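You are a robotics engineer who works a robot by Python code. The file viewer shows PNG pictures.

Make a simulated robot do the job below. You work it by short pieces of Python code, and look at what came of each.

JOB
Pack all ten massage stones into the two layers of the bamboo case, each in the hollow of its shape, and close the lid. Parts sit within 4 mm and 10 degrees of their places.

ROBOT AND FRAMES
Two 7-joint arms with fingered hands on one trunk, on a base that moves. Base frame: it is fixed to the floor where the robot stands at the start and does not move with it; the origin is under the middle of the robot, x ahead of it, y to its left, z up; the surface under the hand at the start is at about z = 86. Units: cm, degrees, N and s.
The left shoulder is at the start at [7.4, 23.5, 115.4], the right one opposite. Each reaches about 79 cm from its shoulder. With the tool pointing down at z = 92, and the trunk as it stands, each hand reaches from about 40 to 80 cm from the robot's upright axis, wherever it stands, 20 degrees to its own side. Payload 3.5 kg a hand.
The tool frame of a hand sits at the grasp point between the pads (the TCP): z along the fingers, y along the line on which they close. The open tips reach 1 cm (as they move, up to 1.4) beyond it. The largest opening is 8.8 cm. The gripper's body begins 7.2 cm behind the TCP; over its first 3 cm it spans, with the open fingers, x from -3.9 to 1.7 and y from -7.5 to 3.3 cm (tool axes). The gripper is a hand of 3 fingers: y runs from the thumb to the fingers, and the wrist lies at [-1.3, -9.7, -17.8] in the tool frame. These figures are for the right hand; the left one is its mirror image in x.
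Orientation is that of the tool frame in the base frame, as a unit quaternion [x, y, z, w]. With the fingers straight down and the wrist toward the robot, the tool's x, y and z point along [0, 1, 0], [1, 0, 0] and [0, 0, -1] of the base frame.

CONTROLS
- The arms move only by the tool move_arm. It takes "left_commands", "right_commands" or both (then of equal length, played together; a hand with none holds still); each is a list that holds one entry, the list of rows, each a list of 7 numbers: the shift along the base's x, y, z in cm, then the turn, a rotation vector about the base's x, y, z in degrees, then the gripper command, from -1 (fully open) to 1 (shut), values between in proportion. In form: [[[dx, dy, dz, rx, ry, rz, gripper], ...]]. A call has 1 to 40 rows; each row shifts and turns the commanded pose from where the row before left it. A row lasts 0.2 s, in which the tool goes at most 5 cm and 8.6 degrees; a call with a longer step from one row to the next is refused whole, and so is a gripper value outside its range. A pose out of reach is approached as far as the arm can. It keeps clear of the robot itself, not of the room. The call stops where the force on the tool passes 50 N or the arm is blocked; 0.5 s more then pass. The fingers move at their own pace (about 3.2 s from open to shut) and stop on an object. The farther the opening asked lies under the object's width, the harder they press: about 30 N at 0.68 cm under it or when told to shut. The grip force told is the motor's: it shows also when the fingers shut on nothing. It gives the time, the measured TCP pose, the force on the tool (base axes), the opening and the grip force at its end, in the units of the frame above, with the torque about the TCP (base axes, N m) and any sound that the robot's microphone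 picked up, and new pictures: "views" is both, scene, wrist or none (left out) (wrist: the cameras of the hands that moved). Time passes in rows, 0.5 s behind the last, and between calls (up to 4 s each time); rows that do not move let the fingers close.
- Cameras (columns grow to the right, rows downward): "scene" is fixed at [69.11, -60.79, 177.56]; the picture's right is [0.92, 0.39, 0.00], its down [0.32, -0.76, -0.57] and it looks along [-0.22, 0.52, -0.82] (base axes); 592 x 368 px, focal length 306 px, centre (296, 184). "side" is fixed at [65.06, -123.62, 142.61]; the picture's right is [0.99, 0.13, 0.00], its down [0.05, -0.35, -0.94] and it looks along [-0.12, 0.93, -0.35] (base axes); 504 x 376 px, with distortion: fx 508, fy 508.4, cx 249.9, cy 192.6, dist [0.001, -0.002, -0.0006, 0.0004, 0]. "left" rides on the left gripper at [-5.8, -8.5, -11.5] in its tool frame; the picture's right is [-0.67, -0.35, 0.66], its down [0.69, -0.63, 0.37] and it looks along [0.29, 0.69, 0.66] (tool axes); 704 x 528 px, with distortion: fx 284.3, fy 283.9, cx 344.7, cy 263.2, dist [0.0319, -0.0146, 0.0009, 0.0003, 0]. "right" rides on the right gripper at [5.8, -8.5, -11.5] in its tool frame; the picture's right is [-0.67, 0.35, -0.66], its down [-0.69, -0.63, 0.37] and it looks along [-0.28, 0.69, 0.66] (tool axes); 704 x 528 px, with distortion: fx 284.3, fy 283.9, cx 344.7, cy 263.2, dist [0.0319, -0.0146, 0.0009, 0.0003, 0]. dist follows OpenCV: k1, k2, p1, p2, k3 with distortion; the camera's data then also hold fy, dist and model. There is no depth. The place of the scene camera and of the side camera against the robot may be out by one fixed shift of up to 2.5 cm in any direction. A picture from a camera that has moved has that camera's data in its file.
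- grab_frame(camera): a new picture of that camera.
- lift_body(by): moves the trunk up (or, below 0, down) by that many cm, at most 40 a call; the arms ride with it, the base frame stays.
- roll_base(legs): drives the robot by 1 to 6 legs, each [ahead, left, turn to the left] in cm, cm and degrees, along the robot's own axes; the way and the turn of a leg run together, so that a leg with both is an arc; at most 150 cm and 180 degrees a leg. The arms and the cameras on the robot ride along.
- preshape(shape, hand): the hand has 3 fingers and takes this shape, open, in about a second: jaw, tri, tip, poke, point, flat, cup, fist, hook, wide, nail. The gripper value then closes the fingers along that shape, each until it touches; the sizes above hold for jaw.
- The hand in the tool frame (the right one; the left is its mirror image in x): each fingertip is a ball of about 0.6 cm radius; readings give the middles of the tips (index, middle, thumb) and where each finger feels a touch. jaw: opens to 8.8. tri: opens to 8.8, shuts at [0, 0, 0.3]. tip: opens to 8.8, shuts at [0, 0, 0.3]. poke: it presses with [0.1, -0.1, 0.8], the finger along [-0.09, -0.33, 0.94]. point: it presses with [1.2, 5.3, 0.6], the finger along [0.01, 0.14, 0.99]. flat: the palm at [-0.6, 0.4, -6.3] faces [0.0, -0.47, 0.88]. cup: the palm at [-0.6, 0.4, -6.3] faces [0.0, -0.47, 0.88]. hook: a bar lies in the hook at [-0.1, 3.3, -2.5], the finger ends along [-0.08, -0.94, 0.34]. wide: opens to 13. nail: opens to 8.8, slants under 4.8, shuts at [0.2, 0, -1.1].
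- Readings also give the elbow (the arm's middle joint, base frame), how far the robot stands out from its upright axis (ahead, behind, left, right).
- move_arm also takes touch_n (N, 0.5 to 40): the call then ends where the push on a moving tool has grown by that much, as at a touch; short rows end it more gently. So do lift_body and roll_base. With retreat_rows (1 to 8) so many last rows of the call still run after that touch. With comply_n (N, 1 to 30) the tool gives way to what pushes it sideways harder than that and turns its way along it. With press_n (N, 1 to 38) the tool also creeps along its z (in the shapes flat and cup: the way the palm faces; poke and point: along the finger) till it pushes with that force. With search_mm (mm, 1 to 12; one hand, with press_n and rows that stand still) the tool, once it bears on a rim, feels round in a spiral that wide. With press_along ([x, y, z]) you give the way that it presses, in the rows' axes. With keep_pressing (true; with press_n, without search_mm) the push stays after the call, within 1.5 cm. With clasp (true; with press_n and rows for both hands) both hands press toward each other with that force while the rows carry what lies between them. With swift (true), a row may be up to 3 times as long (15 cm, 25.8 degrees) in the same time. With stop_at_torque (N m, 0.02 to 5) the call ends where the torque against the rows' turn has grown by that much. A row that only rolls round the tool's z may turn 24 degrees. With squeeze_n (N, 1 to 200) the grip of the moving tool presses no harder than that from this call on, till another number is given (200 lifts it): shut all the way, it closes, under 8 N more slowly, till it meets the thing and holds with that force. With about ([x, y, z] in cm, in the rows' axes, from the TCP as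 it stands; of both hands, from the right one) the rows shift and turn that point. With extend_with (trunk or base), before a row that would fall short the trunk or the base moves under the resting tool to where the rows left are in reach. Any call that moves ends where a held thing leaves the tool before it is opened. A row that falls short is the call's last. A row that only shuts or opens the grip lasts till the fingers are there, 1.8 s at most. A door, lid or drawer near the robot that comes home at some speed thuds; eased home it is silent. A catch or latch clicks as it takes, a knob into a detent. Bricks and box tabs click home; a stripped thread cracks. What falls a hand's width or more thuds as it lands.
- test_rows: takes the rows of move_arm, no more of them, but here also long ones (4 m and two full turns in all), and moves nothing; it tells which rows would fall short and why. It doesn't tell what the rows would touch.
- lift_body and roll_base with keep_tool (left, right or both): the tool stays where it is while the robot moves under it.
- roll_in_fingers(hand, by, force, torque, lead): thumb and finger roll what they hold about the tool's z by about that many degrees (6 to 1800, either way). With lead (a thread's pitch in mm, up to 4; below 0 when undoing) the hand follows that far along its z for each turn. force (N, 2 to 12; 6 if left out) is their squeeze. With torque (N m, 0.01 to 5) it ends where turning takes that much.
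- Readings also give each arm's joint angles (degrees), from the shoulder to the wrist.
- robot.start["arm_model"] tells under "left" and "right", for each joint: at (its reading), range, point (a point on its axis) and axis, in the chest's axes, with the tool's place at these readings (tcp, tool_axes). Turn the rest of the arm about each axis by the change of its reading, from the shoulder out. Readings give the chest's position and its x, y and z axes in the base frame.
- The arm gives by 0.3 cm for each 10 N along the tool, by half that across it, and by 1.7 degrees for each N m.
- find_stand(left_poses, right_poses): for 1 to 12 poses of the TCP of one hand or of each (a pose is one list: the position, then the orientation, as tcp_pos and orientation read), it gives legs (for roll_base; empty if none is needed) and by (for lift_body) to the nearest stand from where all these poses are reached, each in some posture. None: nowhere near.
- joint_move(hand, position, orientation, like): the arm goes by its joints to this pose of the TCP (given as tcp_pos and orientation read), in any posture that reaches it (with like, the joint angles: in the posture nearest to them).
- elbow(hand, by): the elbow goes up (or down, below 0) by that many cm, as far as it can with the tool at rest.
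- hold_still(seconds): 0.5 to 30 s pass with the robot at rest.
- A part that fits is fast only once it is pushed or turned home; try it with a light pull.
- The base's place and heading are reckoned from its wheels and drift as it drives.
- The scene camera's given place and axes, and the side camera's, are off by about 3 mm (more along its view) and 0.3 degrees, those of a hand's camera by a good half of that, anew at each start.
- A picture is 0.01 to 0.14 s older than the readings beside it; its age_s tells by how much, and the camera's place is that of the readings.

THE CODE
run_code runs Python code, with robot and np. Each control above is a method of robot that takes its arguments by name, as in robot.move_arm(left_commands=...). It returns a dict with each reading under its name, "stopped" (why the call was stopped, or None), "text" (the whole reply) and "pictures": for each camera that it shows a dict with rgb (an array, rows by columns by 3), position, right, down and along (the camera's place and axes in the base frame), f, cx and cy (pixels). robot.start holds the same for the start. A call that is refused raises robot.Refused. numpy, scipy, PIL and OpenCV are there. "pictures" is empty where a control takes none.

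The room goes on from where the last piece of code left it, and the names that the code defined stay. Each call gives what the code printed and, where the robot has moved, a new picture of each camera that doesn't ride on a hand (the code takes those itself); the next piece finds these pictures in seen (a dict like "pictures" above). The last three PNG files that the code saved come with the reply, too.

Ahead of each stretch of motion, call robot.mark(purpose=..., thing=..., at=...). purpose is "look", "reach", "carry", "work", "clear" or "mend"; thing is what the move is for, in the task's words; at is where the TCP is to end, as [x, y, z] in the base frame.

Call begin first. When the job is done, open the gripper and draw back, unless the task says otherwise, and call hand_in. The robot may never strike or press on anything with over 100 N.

Request:
begin()

```text
The code runs in /workdir/runs/start0.
time_s: 0.0
left_tcp_pos: [49.93, 25.56, 113.19]
left_orientation: [0.707, 0.708, -0.001, 0.0]
left_force: [0.1, 0.3, -0.4]
left_torque: [0.0, -0.03, 0.01]
left_gripper_width: 8.76
left_finger_force: 0.1
left_shape: jaw
left_fingertips: [[-0.47, 4.88, 0.23], [0.92, 4.93, 0.28], [0.01, -5.03, 0.08]]
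left_joint angles: [80.8, 79.4, -40.0, 115.5, 112.4, -108.9, 89.1]
left_elbow: [24.61, 48.49, 120.45]
right_tcp_pos: [52.34, -11.36, 118.96]
right_orientation: [0.707, 0.707, 0.0, 0.0]
right_force: [0.0, 0.6, 0.1]
right_torque: [0.01, 0.02, 0.0]
right_gripper_width: 8.75
right_finger_force: 0.1
right_shape: jaw
right_fingertips: [[0.51, 4.9, 0.23], [-0.92, 5.01, 0.34], [-0.06, -4.97, 0.13]]
right_joint angles: [126.4, 62.7, -84.7, 101.6, -119.3, 95.2, -141.1]
right_elbow: [28.46, -37.55, 133.19]
trunk travel left (down, up): [-22.3, 23.2]
robot x, y, heading: [-0.46, -0.6, 0.3]
stands out: [58.6, 23.0, 55.3, 44.2]
chest position: [1.68, 0.03, 114.63]
chest axes: [[0.9894, -0.0001, -0.1454], [0.0, 1.0, -0.0006], [0.1454, 0.0006, 0.9894]]
at 0 s; pictures: scene, side
```

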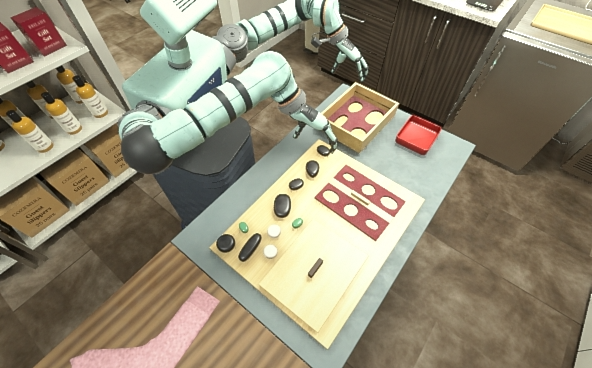

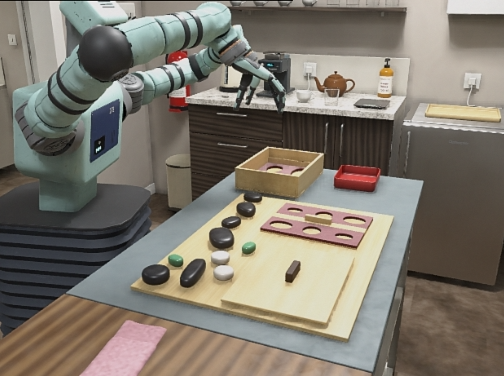

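```python
from PIL import Image
import cv2, json
print(robot.start.keys())
print(robot.start['arm_model'])
P={}
for c in ['scene','side','left','right']:
    r=robot.grab_frame(camera=c)
    print(r.keys())
    p=r['pictures'][c]; P[c]=p
    print(c,{k:v for k,v in p.items() if k!='rgb'})
def save(a,n,s=1):
    im=Image.fromarray(a)
    if s!=1: im=im.resize((int(im.width*s),int(im.height*s)),Image.BICUBIC)
    im.save(n)
save(P['scene']['rgb'][70:360,190:480],'a.png',4)
save(P['left']['rgb'],'b.png',2)
save(P['right']['rgb'],'c.png',2)
```

```text
dict_keys(['stopped', 'text', 'time_s', 'left_tcp_pos', 'left_orientation', 'left_force', 'left_torque', 'left_gripper_width', 'left_finger_force', 'left_shape', 'left_fingertips', 'left_joint angles', 'left_elbow', 'right_tcp_pos', 'right_orientation', 'right_force', 'right_torque', 'right_gripper_width', 'right_finger_force', 'right_shape', 'right_fingertips', 'right_joint angles', 'right_elbow', 'trunk travel left (down, up)', 'robot x, y, heading', 'stands out', 'chest position', 'chest axes', 'pictures', 'arm_model'])
{'left': {'at': [80.82, 79.38, -39.96, 115.53, 112.44, -108.95, 89.13], 'range': [[-66.0, 170.0], [-23.0, 147.0], [-147.0, 147.0], [2.0, 144.0], [-164.0, 164.0], [-164.0, 164.0], [-172.0, 172.0]], 'point': [[3.61, 17.24, 0.09], [5.57, 23.48, 1.7], [9.73, 31.31, 3.44], [21.39, 48.19, 9.08], [27.25, 42.44, 14.04], [35.34, 26.7, 22.07], [39.27, 26.7, 18.21]], 'axis': [[0.001, -0.9552, -0.2961], [0.1565, -0.2923, 0.9434], [-0.4599, -0.8669, -0.1922], [0.5695, -0.1218, -0.8129], [-0.4165, 0.8098, -0.4131], [-0.9638, -0.014, -0.2664], [-0.7129, -0.0006, 0.7013]], 'slides': [False, False, False, False, False, False, False], 'tcp': [47.55, 25.44, 5.91], 'tool_axes': [[-0.0009, 1.0, 0.0], [0.9891, 0.0008, 0.1473], [0.1473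, 0.0001, -0.9891]]}, 'right': {'at': [126.35, 62.68, -84.75, 101.61, -119.27, 95.16, -141.1], 'range': [[-66.0, 170.0], [-23.0, 147.0], [-147.0, 147.0], [2.0, 144.0], [-164.0, 164.0], [-164.0, 164.0], [-172.0, 172.0]], 'point': [[3.62, -17.37, 0.07], [5.21, -23.17, 3.1], [10.29, -28.22, 8.61], [23.65, -37.65, 22.22], [29.13, -30.45, 25.39], [36.77, -12.78, 28.12], [40.69, -12.77, 24.26]], 'axis': [[-0.0009, -0.9555, 0.295], [0.5952, -0.2375, -0.7676], [0.5626, -0.5589, 0.6092], [-0.6453, 0.1638, 0.7462], [0.393, 0.9088, 0.1404], [-0.0251, 0.6751, -0.7373], [0.7127, 0.0012, -0.7015]], 'slides': [False, False, False, False, False, False, False], 'tcp': [48.97, -11.48, 11.95], 'tool_axes': [[-0.0001, 1.0, 0.0017], [0.9891, -0.0001, 0.147], [0.147, 0.0017, -0.9891]]}}
dict_keys(['stopped', 'text', 'taken', 'pictures'])
scene {'position': array([ 69.11, -60.79, 177.56]), 'right': array([0.9188, 0.3948, 0.    ]), 'down': array([ 0.3249, -0.7561, -0.5682]), 'along': array([-0.2243,  0.522 , -0.8229]), 'f': 306.1, 'cx': 296.0, 'cy': 184.0, 'age_s': 0.038}
dict_keys(['stopped', 'text', 'taken', 'pictures'])
side {'position': array([  65.06, -123.62,  142.61]), 'right': array([0.9915, 0.1301, 0.    ]), 'down': array([ 0.046 , -0.3509, -0.9353]), 'along': array([-0.1217,  0.9273, -0.3539]), 'f': 508.0, 'cx': 249.9, 'cy': 192.6, 'fy': 508.4, 'dist': array([ 0.001 , -0.002 , -0.0006,  0.0004,  0.    ]), 'model': 'radial', 'age_s': 0.047}
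dict_keys(['stopped', 'text', 'taken', 'pictures'])
left {'position': array([ 41.49,  19.77, 124.78]), 'right': array([-0.3478, -0.6707, -0.655 ]), 'down': array([-0.6307,  0.6843, -0.3658]), 'along': array([ 0.6937,  0.2859, -0.661 ]), 'f': 284.3, 'cx': 344.7, 'cy': 263.2, 'fy': 283.9, 'dist': array([ 0.0319, -0.0146,  0.0009,  0.0003,  0.    ]), 'model': 'radial', 'age_s': 0.03}
dict_keys(['stopped', 'text', 'taken', 'pictures'])
right {'position': array([ 43.7 ,  -5.54, 130.63]), 'right': array([ 0.3509, -0.6699,  0.6543]), 'down': array([-0.6298, -0.6859, -0.3645]), 'along': array([ 0.693 , -0.2842, -0.6626]), 'f': 284.3, 'cx': 344.7, 'cy': 263.2, 'fy': 283.9, 'dist': array([ 0.0319, -0.0146,  0.0009,  0.0003,  0.    ]), 'model': 'radial', 'age_s': 0.018}
at 0 s; pictures: a.png, b.png, c.png
```

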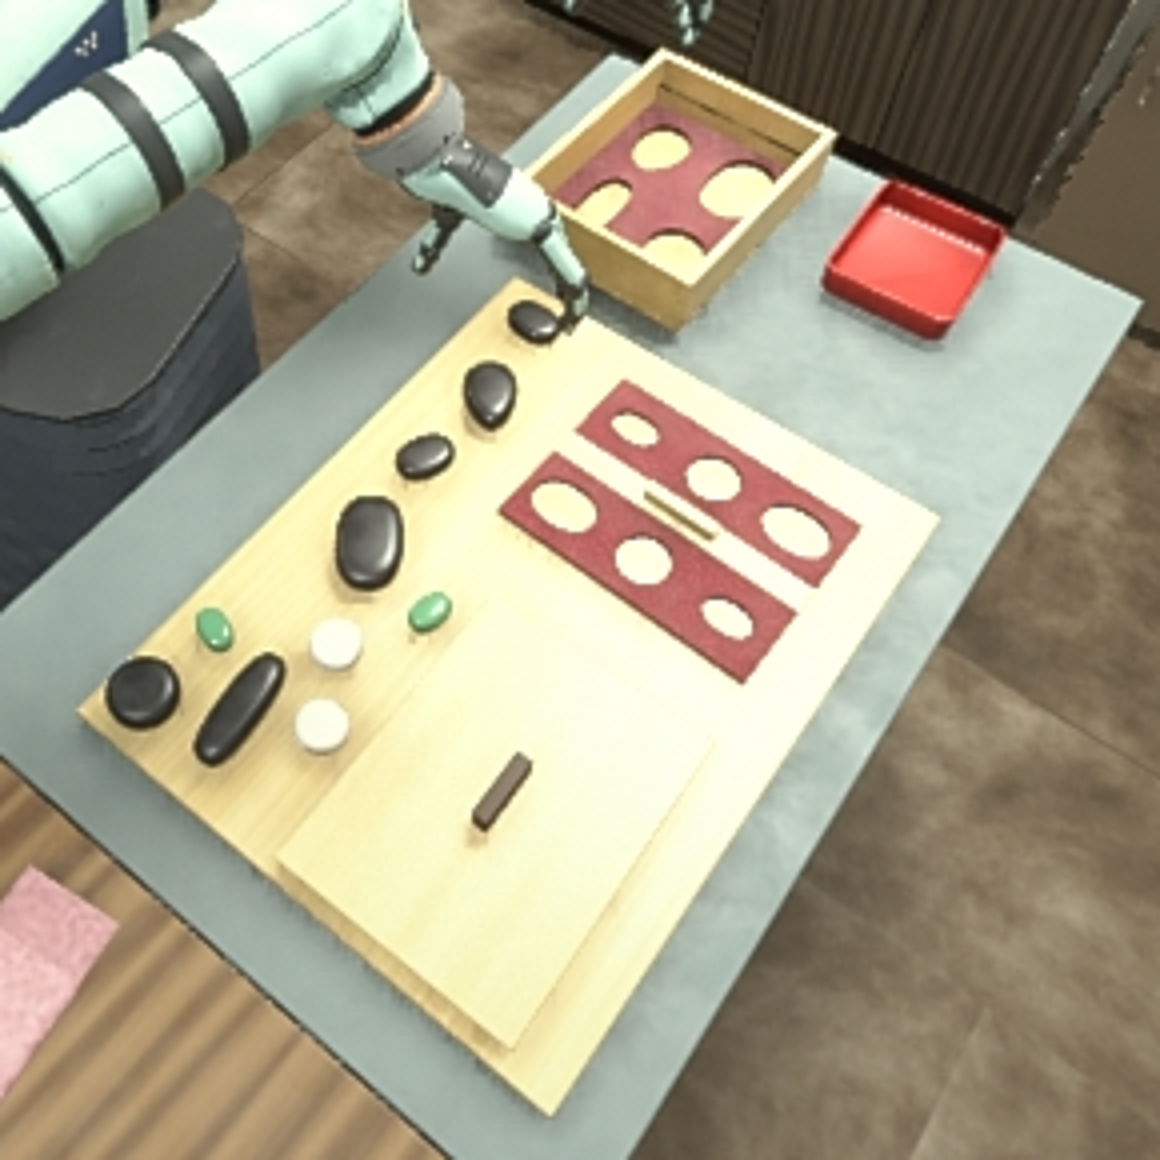

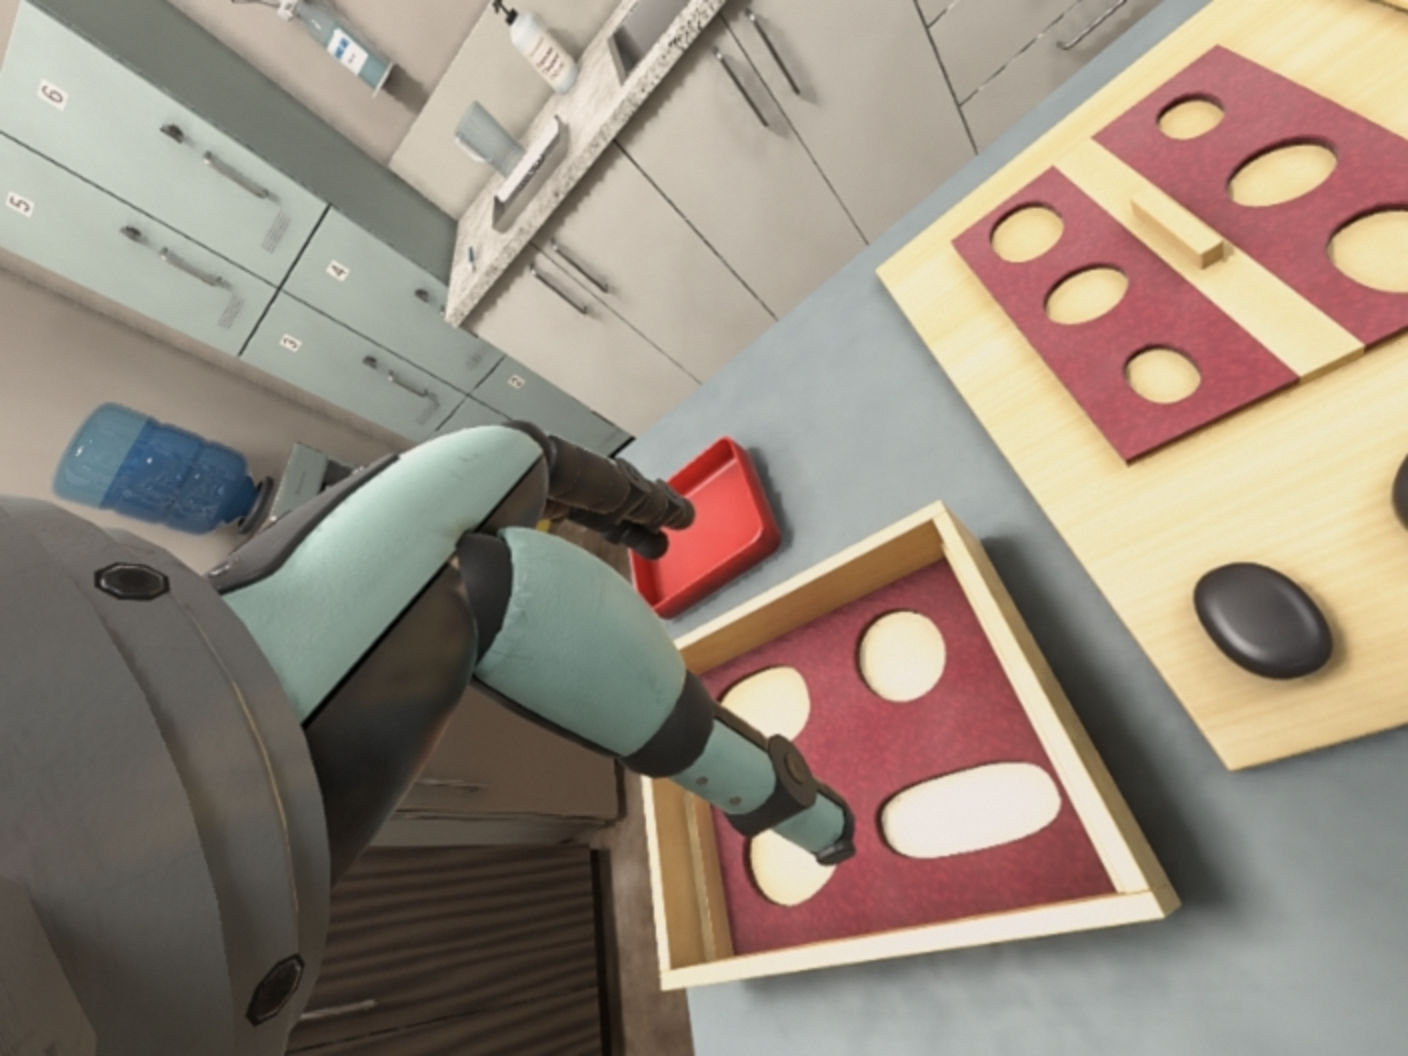

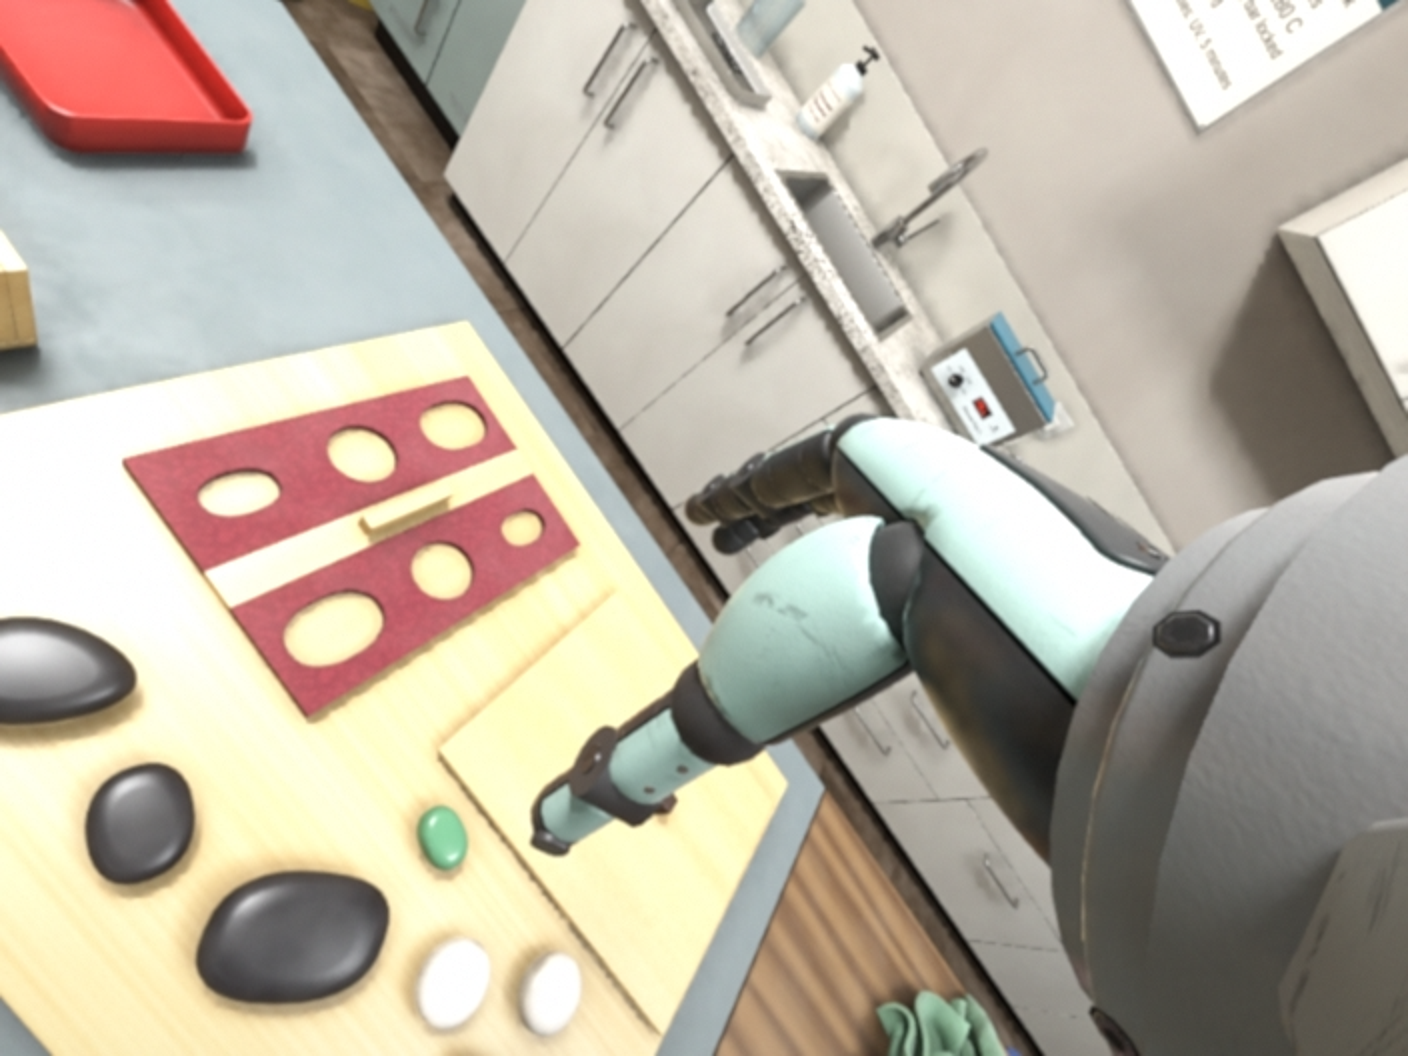

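```python
def grab(c,n=8):
    acc=None
    for i in range(n):
        p=robot.grab_frame(camera=c)['pictures'][c]
        a=p['rgb'].astype(np.float32)
        acc=a if acc is None else acc+a
    p=dict(p); p['rgb']=np.clip(acc/n+0.5,0,255).astype(np.uint8); p['name']=c
    return p
def Kd(p):
    K=np.array([[p['f'],0,p['cx']],[0,p.get('fy',p['f']),p['cy']],[0,0,1.]])
    return K,np.array(p.get('dist',np.zeros(5)),float)
def Rm(p):
    M=np.array([p['right'],p['down'],p['along']],float)
    u,s,vt=np.linalg.svd(M); return u@vt
def proj(p,X):
    X=np.asarray(X,float); sh=X.shape
    Xc=(X.reshape(-1,3)-p['position'])@Rm(p).T
    K,d=Kd(p)
    x=Xc[:,0]/Xc[:,2]; y=Xc[:,1]/Xc[:,2]; r2=np.minimum(x*x+y*y,4.0)
    k=1+d[0]*r2+d[1]*r2*r2+d[4]*r2**3
    xd=x*k+2*d[2]*x*y+d[3]*(r2+2*x*x); yd=y*k+d[2]*(r2+2*y*y)+2*d[3]*x*y
    uv=np.stack([K[0,0]*xd+K[0,2],K[1,1]*yd+K[1,2]],1)
    uv[Xc[:,2]<=0]=-1e4
    return uv.reshape(sh[:-1]+(2,))
def ray(p,uv):
    K,d=Kd(p)
    uv=np.asarray(uv,float).reshape(-1,1,2)
    n=cv2.undistortPointsIter(uv,K,d,None,None,(3,50,1e-9)).reshape(-1,2)
    v=np.c_[n,np.ones(len(n))]@Rm(p)
    return v/np.linalg.norm(v,axis=1)[:,None]
def onz(p,uv,z):
    v=ray(p,uv); t=(z-p['position'][2])/v[:,2]
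    return p['position']+v*t[:,None]
def tri(obs):
    A=np.zeros((3,3));b=np.zeros(3)
    for p,uv in obs:
        v=ray(p,uv)[0]; M=np.eye(3)-np.outer(v,v); A+=M; b+=M@p['position']
    X=np.linalg.solve(A,b)
    return X,[np.round(proj(p,X)-np.array(uv),1) for p,uv in obs]
def ortho(p,z,x0,x1,y0,y1,s=20,grid=5):
    # picture: up = +x, left = +y
    xs=x1-(np.arange(int((x1-x0)*s))+0.5)/s; ys=y1-(np.arange(int((y1-y0)*s))+0.5)/s
    X,Y=np.meshgrid(xs,ys,indexing='ij')
    uv=proj(p,np.stack([X,Y,np.full_like(X,z)],-1)).astype(np.float32)
    im=cv2.remap(p['rgb'],uv[...,0],uv[...,1],cv2.INTER_CUBIC)
    if grid:
        for gx in np.arange(np.ceil(x0/grid)*grid,x1,grid):
            for gy in np.arange(np.ceil(y0/grid)*grid,y1,grid):
                cv2.drawMarker(im,(int((y1-gy)*s),int((x1-gx)*s)),(0,0,255),cv2.MARKER_CROSS,7,1)
            cv2.putText(im,'%g'%gx,(0,int((x1-gx)*s)+4),0,0.45,(0,0,255),1)
        for gy in np.arange(np.ceil(y0/grid)*grid,y1,grid):
            cv2.putText(im,'%g'%gy,(int((y1-gy)*s)-10,12),0,0.45,(0,0,255),1)
    return im
def zoom(p,u0,v0,u1,v1,s=6,step=10):
    im=cv2.resize(p['rgb'][v0:v1,u0:u1],None,fx=s,fy=s,interpolation=cv2.INTER_CUBIC)
    for u in range((u0//step+1)*step,u1,step):
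        x=int((u-u0+0.5)*s); cv2.line(im,(x,0),(x,8),(0,0,255),1); cv2.putText(im,str(u),(x-12,20),0,0.35,(0,0,255),1)
        for v in range((v0//step+1)*step,v1,step):
            cv2.circle(im,(x,int((v-v0+0.5)*s)),1,(0,0,255),-1)
    for v in range((v0//step+1)*step,v1,step):
        y=int((v-v0+0.5)*s); cv2.line(im,(0,y),(8,y),(0,0,255),1); cv2.putText(im,str(v),(10,y+4),0,0.35,(0,0,255),1)
    return im
P0={c:grab(c,12) for c in ['scene','side','left','right']}
save(zoom(P0['side'],120,135,400,350,5),'a.png')
save(zoom(P0['scene'],290,70,450,250,7),'b.png')
save(zoom(P0['scene'],200,180,390,355,7),'c.png')
```

```text
at 0 s; pictures: a.png, b.png, c.png
```

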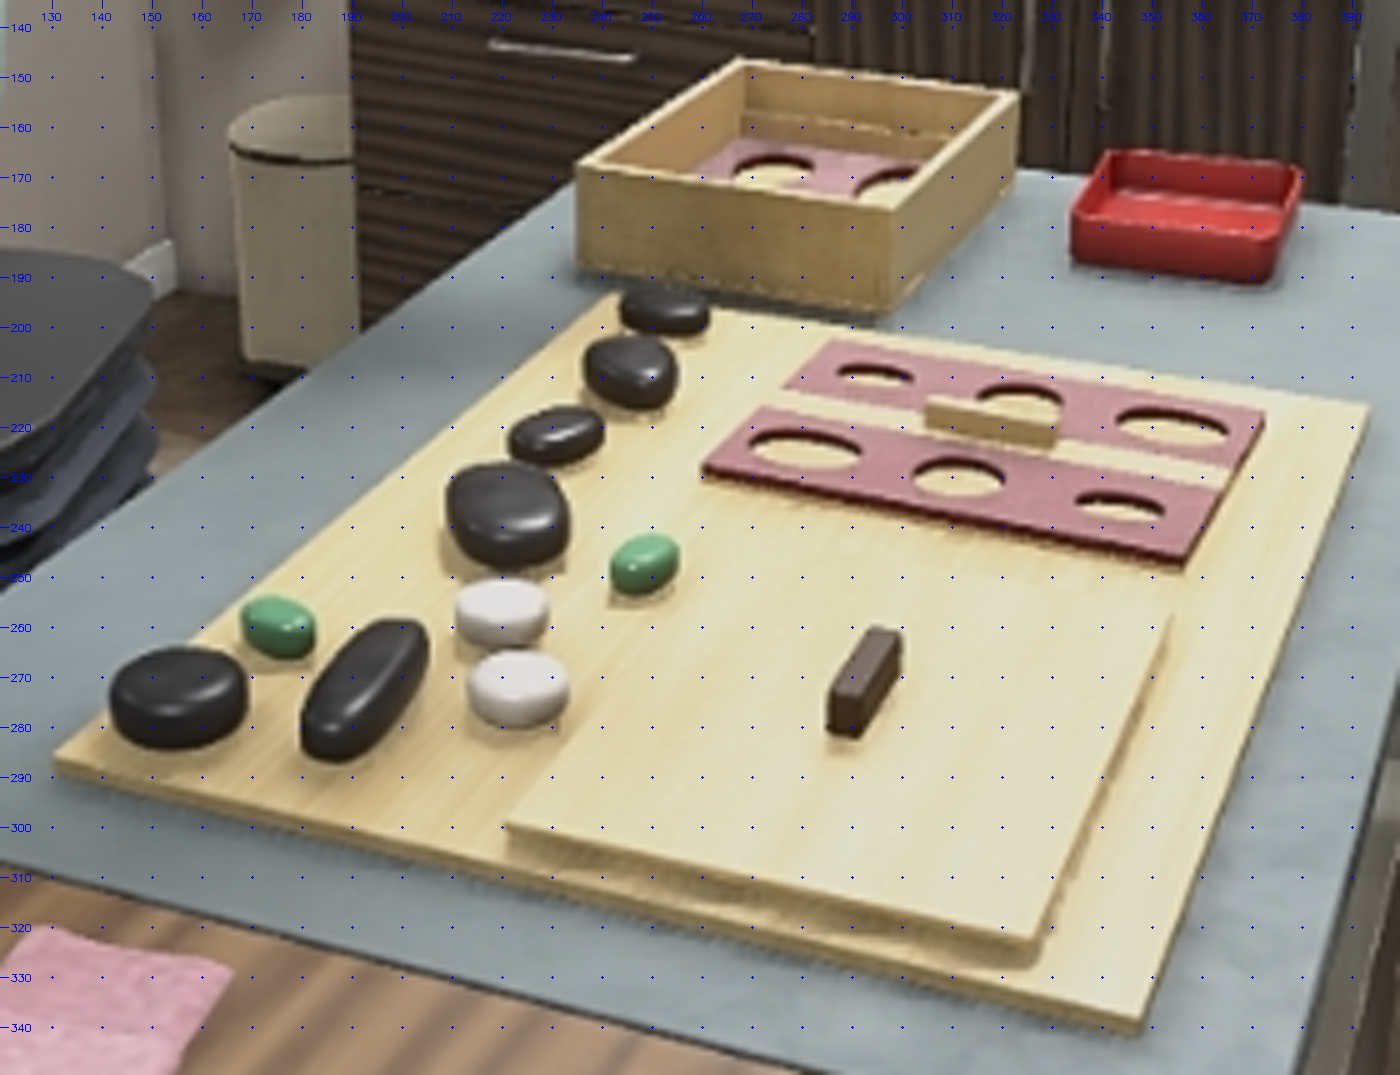

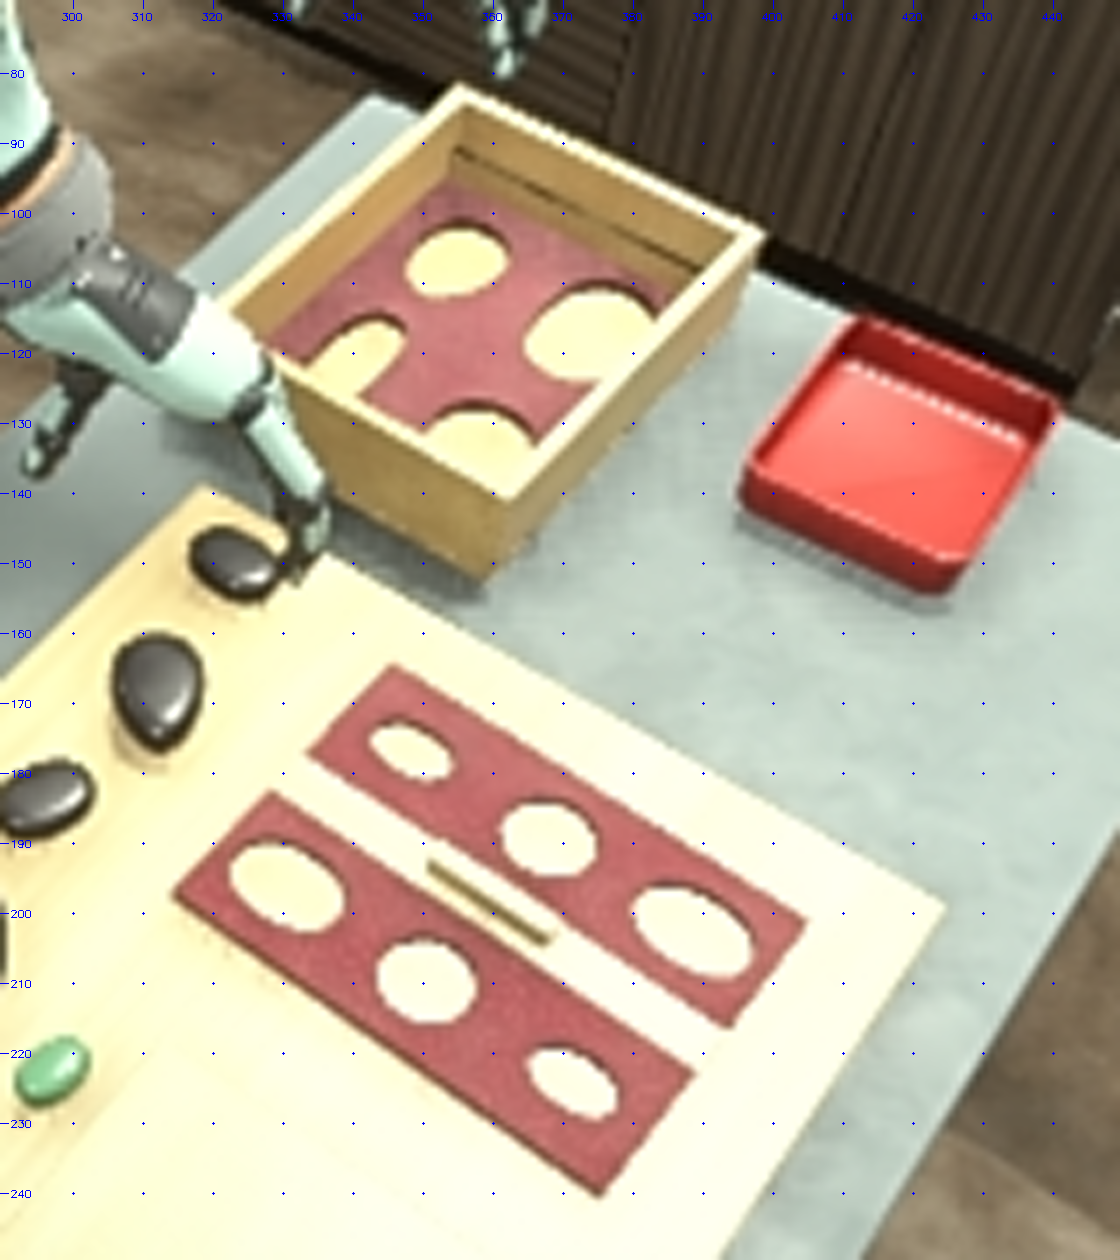

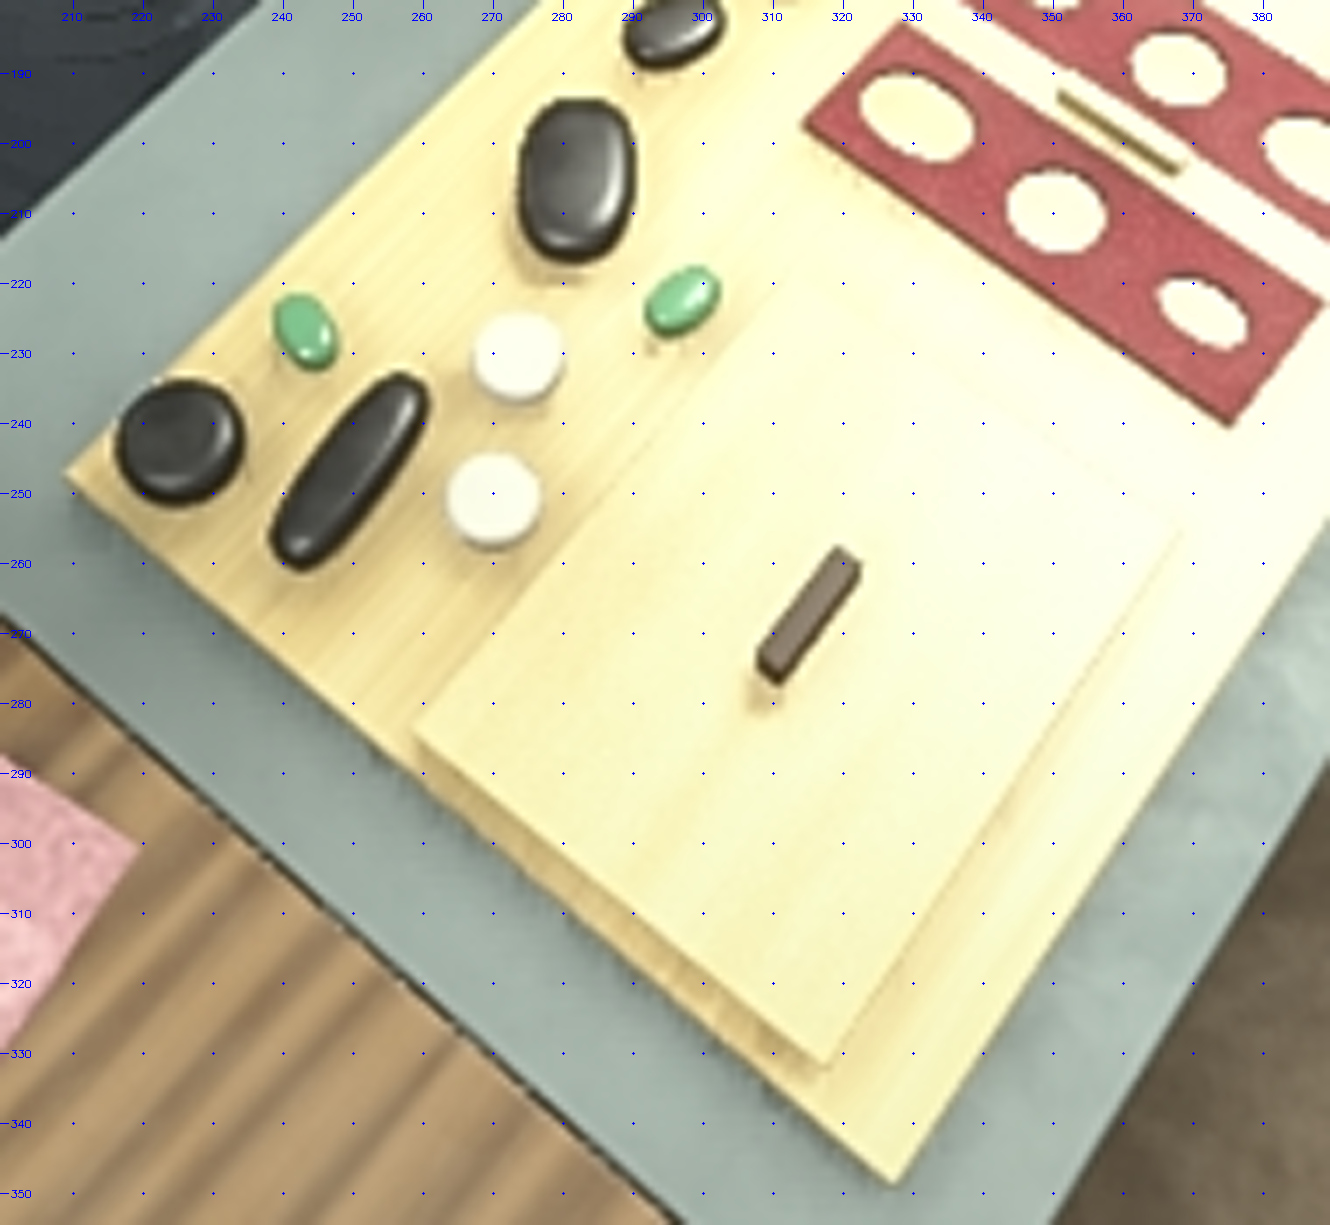

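```python
save(zoom(P0['left'],420,0,704,260,5),'a.png')
save(zoom(P0['left'],310,235,640,510,4),'b.png')
save(zoom(P0['right'],0,110,330,400,4),'c.png')
```

```text
at 0 s; pictures: a.png, b.png, c.png
```

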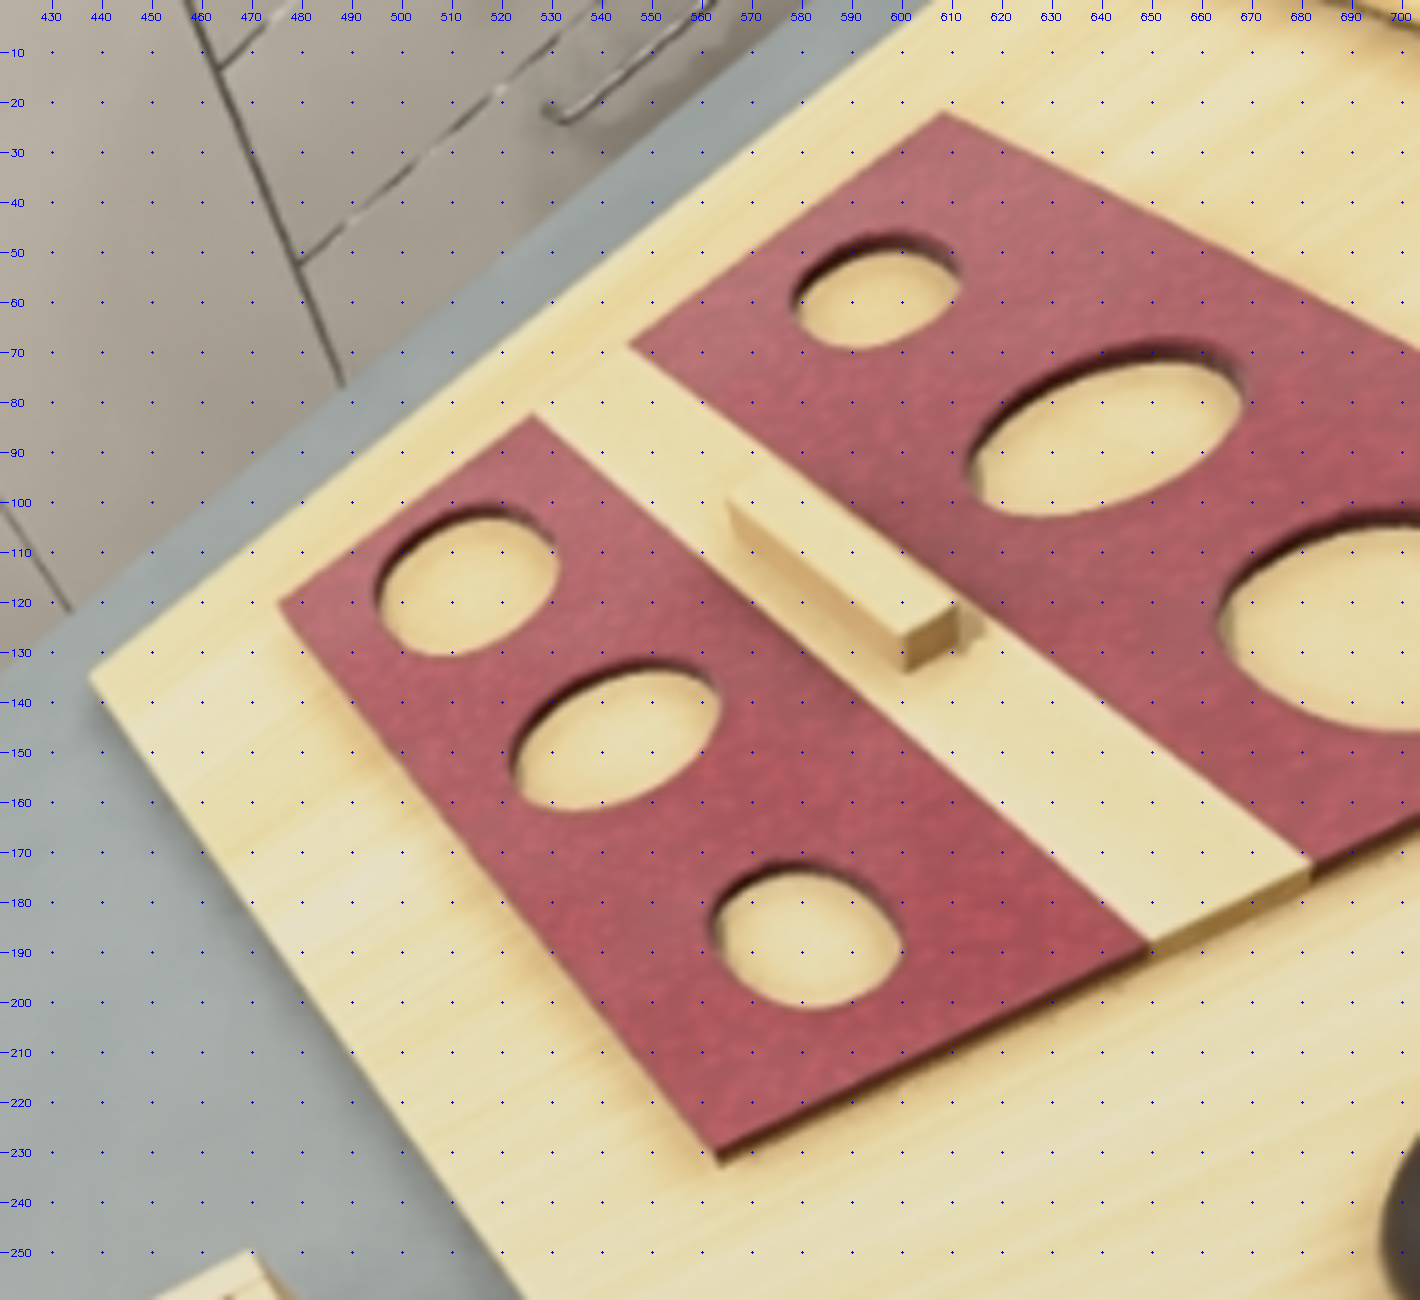

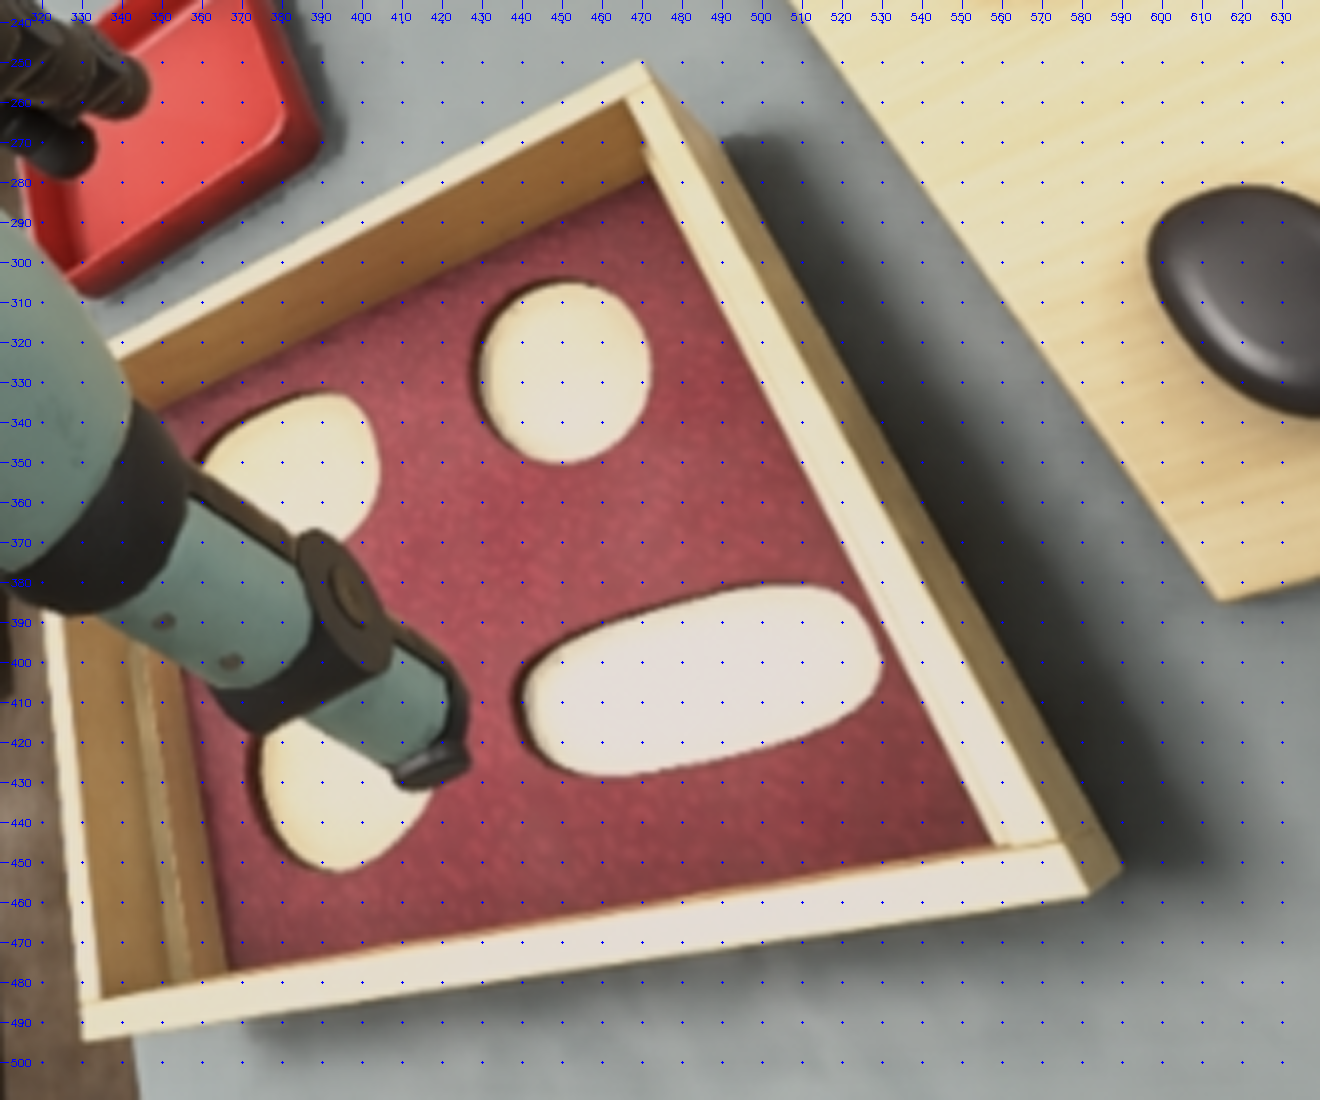

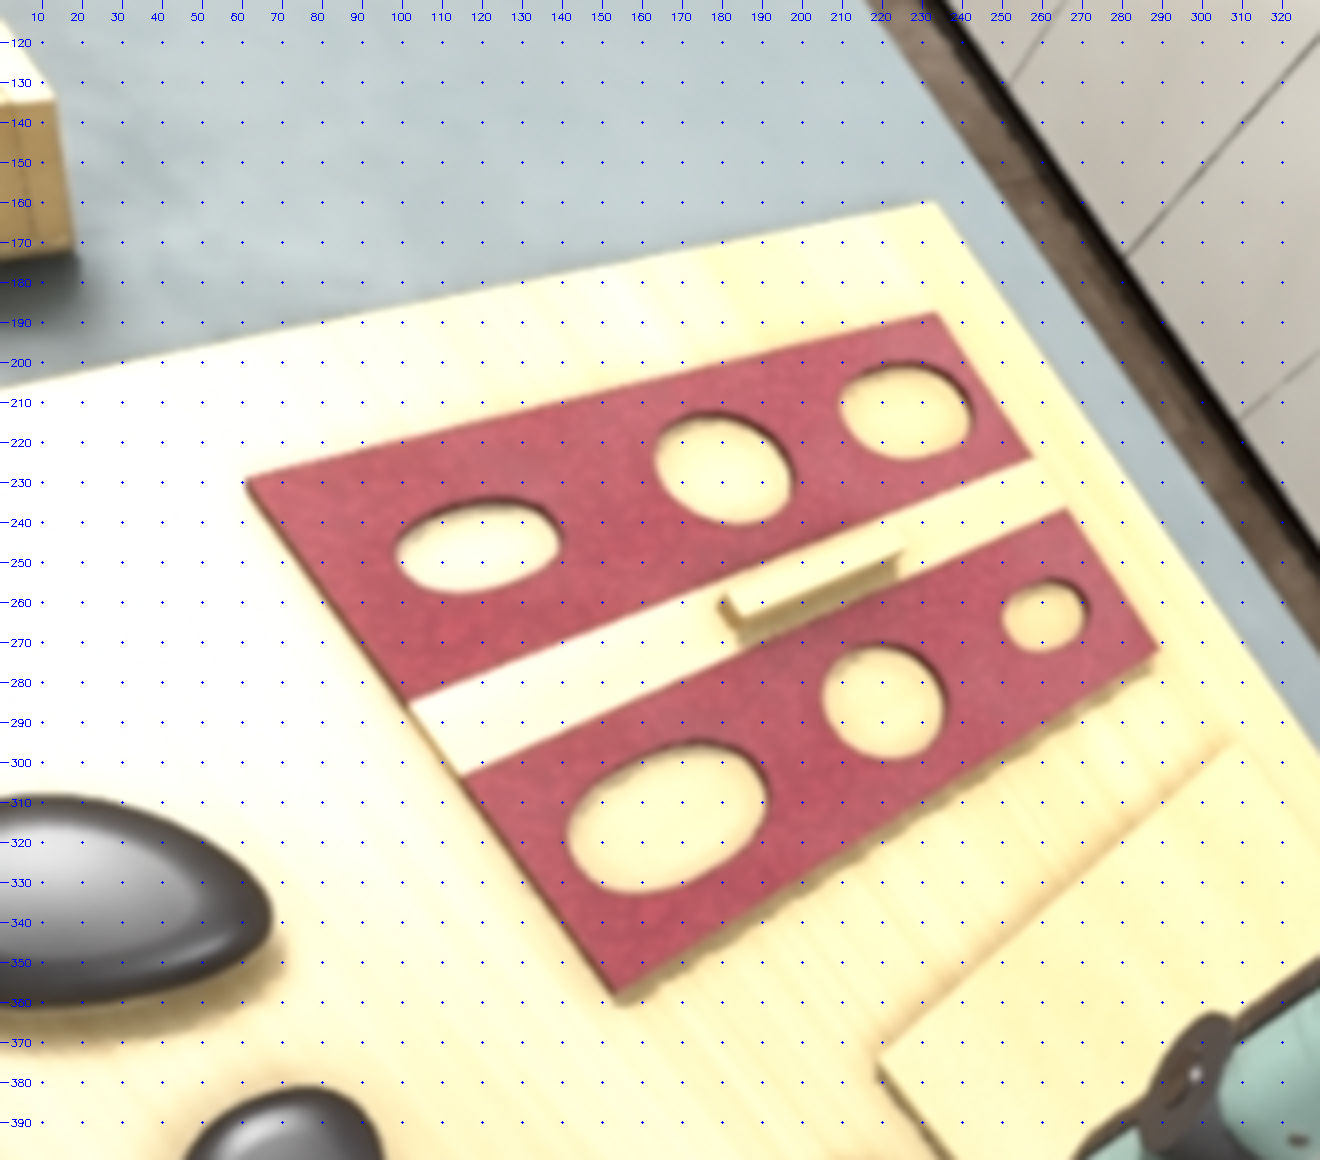

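```python
from scipy.optimize import least_squares
from scipy.spatial.transform import Rotation as Rot
np.set_printoptions(precision=2,suppress=True,linewidth=160)
O={'left':dict(TNL=(563.1,229.9),TFL=(474.9,120.1),TFR=(608.3,21.7),SFL=(526.1,81.9),SFR=(544.9,68.3),SNL=(649.5,187.7),SNR=(681.7,171.7),BFL=(437.1,135.1),H1=(600.1,125.9),H2=(610.9,120.1),CFR=(469.75,249.75),CNR=(581.5,457.75),CNL=(330.25,494.75),BNL=(614.5,384.5)),
'right':dict(TNL=(61,229.25),TFL=(233.75,187.25),TFR=(289.5,271.75),TNR=(154,357),SFL=(258,223.75),SFR=(266.25,236.25),SNL=(101.75,285.5),SNR=(115,303.75),BFL=(233.25,160),CFR=(13,134.25),CFRb=(17.75,172),H1=(180.5,258.25),H2=(185,264.25),H4=(225.25,247)),
'scene':dict(CNL=(355.2,81.5),CFL=(399.1,102.8),CFR=(362.5,140.8),CFRb=(358.6,152.8),BNL=(318.5,138.8),BFL=(424.6,198.9),TNL=(345.5,164.1),TFL=(404.9,201.2),TFR=(375.2,240.2),TNR=(313.9,196.9),SNL=(333.2,176.9),SNR=(328.2,182.4),SFL=(393.6,216.5),SFR=(388.8,222.8),BNR=(208.6,246.8),BFR=(327.1,348.9),LNR=(258.6,283.9),LFR=(317.5,331.5)),
'side':dict(CNL=(267.1,146.1),CFL=(323.3,152.9),CFR=(298.3,176.3),CNR=(234.7,167.3),CFRb=(297.5,197.3),BFL=(393.5,215.5),BFR=(347.5,338.5),BNR=(130.3,285.5),TNL=(285.9,202.3),TFL=(372.3,216.9),TFR=(356.3,245.7),TNR=(259.9,227.1),LNR=(220.5,298.7),LFR=(326.3,322.5),H2=(304.5,215),H4=(331,219.3))}
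def adj(p,d):
    q=dict(p); R=Rot.from_rotvec(np.radians(d[3:])).as_matrix()
    q['position']=p['position']+d[:3]
    for k in('right','down','along'): q[k]=R@p[k]
    return q
names=sorted({k for c in O for k in O[c]}); cams=list(O)
for n in names:
    if n in O['left'] and n in O['right']: print(n,tri([(P0[c],O[c][n]) for c in('left','right')]))
X0=np.array([tri([(P0[c],O[c][n]) for c in O if n in O[c]])[0] for n in names])
def res(x):
    D=x[:24].reshape(4,6); X=x[24:].reshape(-1,3); r=[]
    for i,c in enumerate(cams):
        q=adj(P0[c],D[i])
        for n,uv in O[c].items(): r+=list((proj(q,X[names.index(n)])-uv)/0.4)
        r+=list(D[i,:3]/(0.17 if i<2 else 1.5))+list(D[i,3:]/(0.17 if i<2 else 0.3))
    return np.array(r)
s=least_squares(res,np.r_[np.zeros(24),X0.ravel()])
D=s.x[:24].reshape(4,6); XX=dict(zip(names,s.x[24:].reshape(-1,3)))
print(D,np.sqrt(np.mean(s.fun**2)))
for n in names: print(n,XX[n])
A0={c:adj(P0[c],D[i]) for i,c in enumerate(cams)}
DC={c:D[i] for i,c in enumerate(cams)}
```

```text
BFL (array([87.66,  7.05, 86.76]), [array([0.6, 0.4]), array([ 0.4, -0.6])])
CFR (array([60.94, 18.4 , 93.  ]), [array([0.4, 0.3]), array([ 0.4, -0.4])])
H1 (array([63.9 , -1.06, 89.67]), [array([1.9, 0.7]), array([ 0.9, -1.2])])
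H2 (array([63.64, -2.04, 89.59]), [array([1.5, 0.6]), array([ 0.7, -1. ])])
SFL (array([79.07, -4.74, 88.28]), [array([1. , 0.5]), array([ 0.5, -0.7])])
SFR (array([78.46, -7.33, 88.08]), [array([1.1, 0.5]), array([ 0.5, -0.8])])
SNL (array([55.75,  2.26, 88.16]), [array([1.3, 0.5]), array([ 0.7, -0.8])])
SNR (array([55.03, -0.24, 88.14]), [array([1.7, 0.6]), array([ 0.9, -1. ])])
TFL (array([81.57,  2.75, 88.05]), [array([0.9, 0.5]), array([ 0.5, -0.8])])
TFR (array([ 75.98, -14.78,  88.27]), [array([1.3, 0.5]), array([ 0.5, -0.8])])
TNL (array([58.03,  9.83, 88.05]), [array([0.5, 0.2]), array([ 0.3, -0.3])])
[[-0.04  0.   -0.06  0.16  0.09 -0.21]
 [ 0.04 -0.    0.09 -0.05 -0.01  0.08]
 [-0.13  0.11 -1.31 -0.33 -0.15  0.25]
 [ 0.31 -0.26 -1.07 -0.05 -0.15  0.09]] 0.5437332093626596
BFL [87.5   7.04 86.8 ]
BFR [ 72.63 -48.89  86.66]
BNL [44.21 18.47 86.77]
BNR [ 29.21 -37.18  86.65]
CFL [68.45 44.24 92.88]
CFR [60.94 18.44 92.92]
CFRb [60.82 18.37 86.24]
CNL [48.58 49.76 93.04]
CNR [41.11 24.21 92.95]
H1 [63.94 -1.06 89.48]
H2 [63.65 -2.05 89.41]
H4 [70.18 -3.94 89.3 ]
LFR [ 68.93 -46.23  87.74]
LNR [ 48.89 -41.41  87.87]
SFL [79.11 -4.78 88.13]
SFR [78.44 -7.37 87.94]
SNL [55.75  2.28 87.97]
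SNR [55.04 -0.25 87.87]
TFL [81.46  2.74 87.98]
TFR [ 76.1  -14.96  87.93]
TNL [58.02  9.85 87.89]
TNR [52.73 -7.84 87.93]
at 0 s; pictures: none, as the robot has not moved
```

```python
save(ortho(A0['scene'],88.2,25,90,-55,55,13),'a.png')
a=ortho(A0['scene'],87.6,38,72,15,53,20); b=ortho(A0['left'],87.6,38,72,15,53,20)
save(np.hstack([a,b]),'b.png')
save(ortho(A0['right'],88.2,25,90,-55,25,16),'c.png')
```

```text
at 0 s; pictures: a.png, b.png, c.png
```

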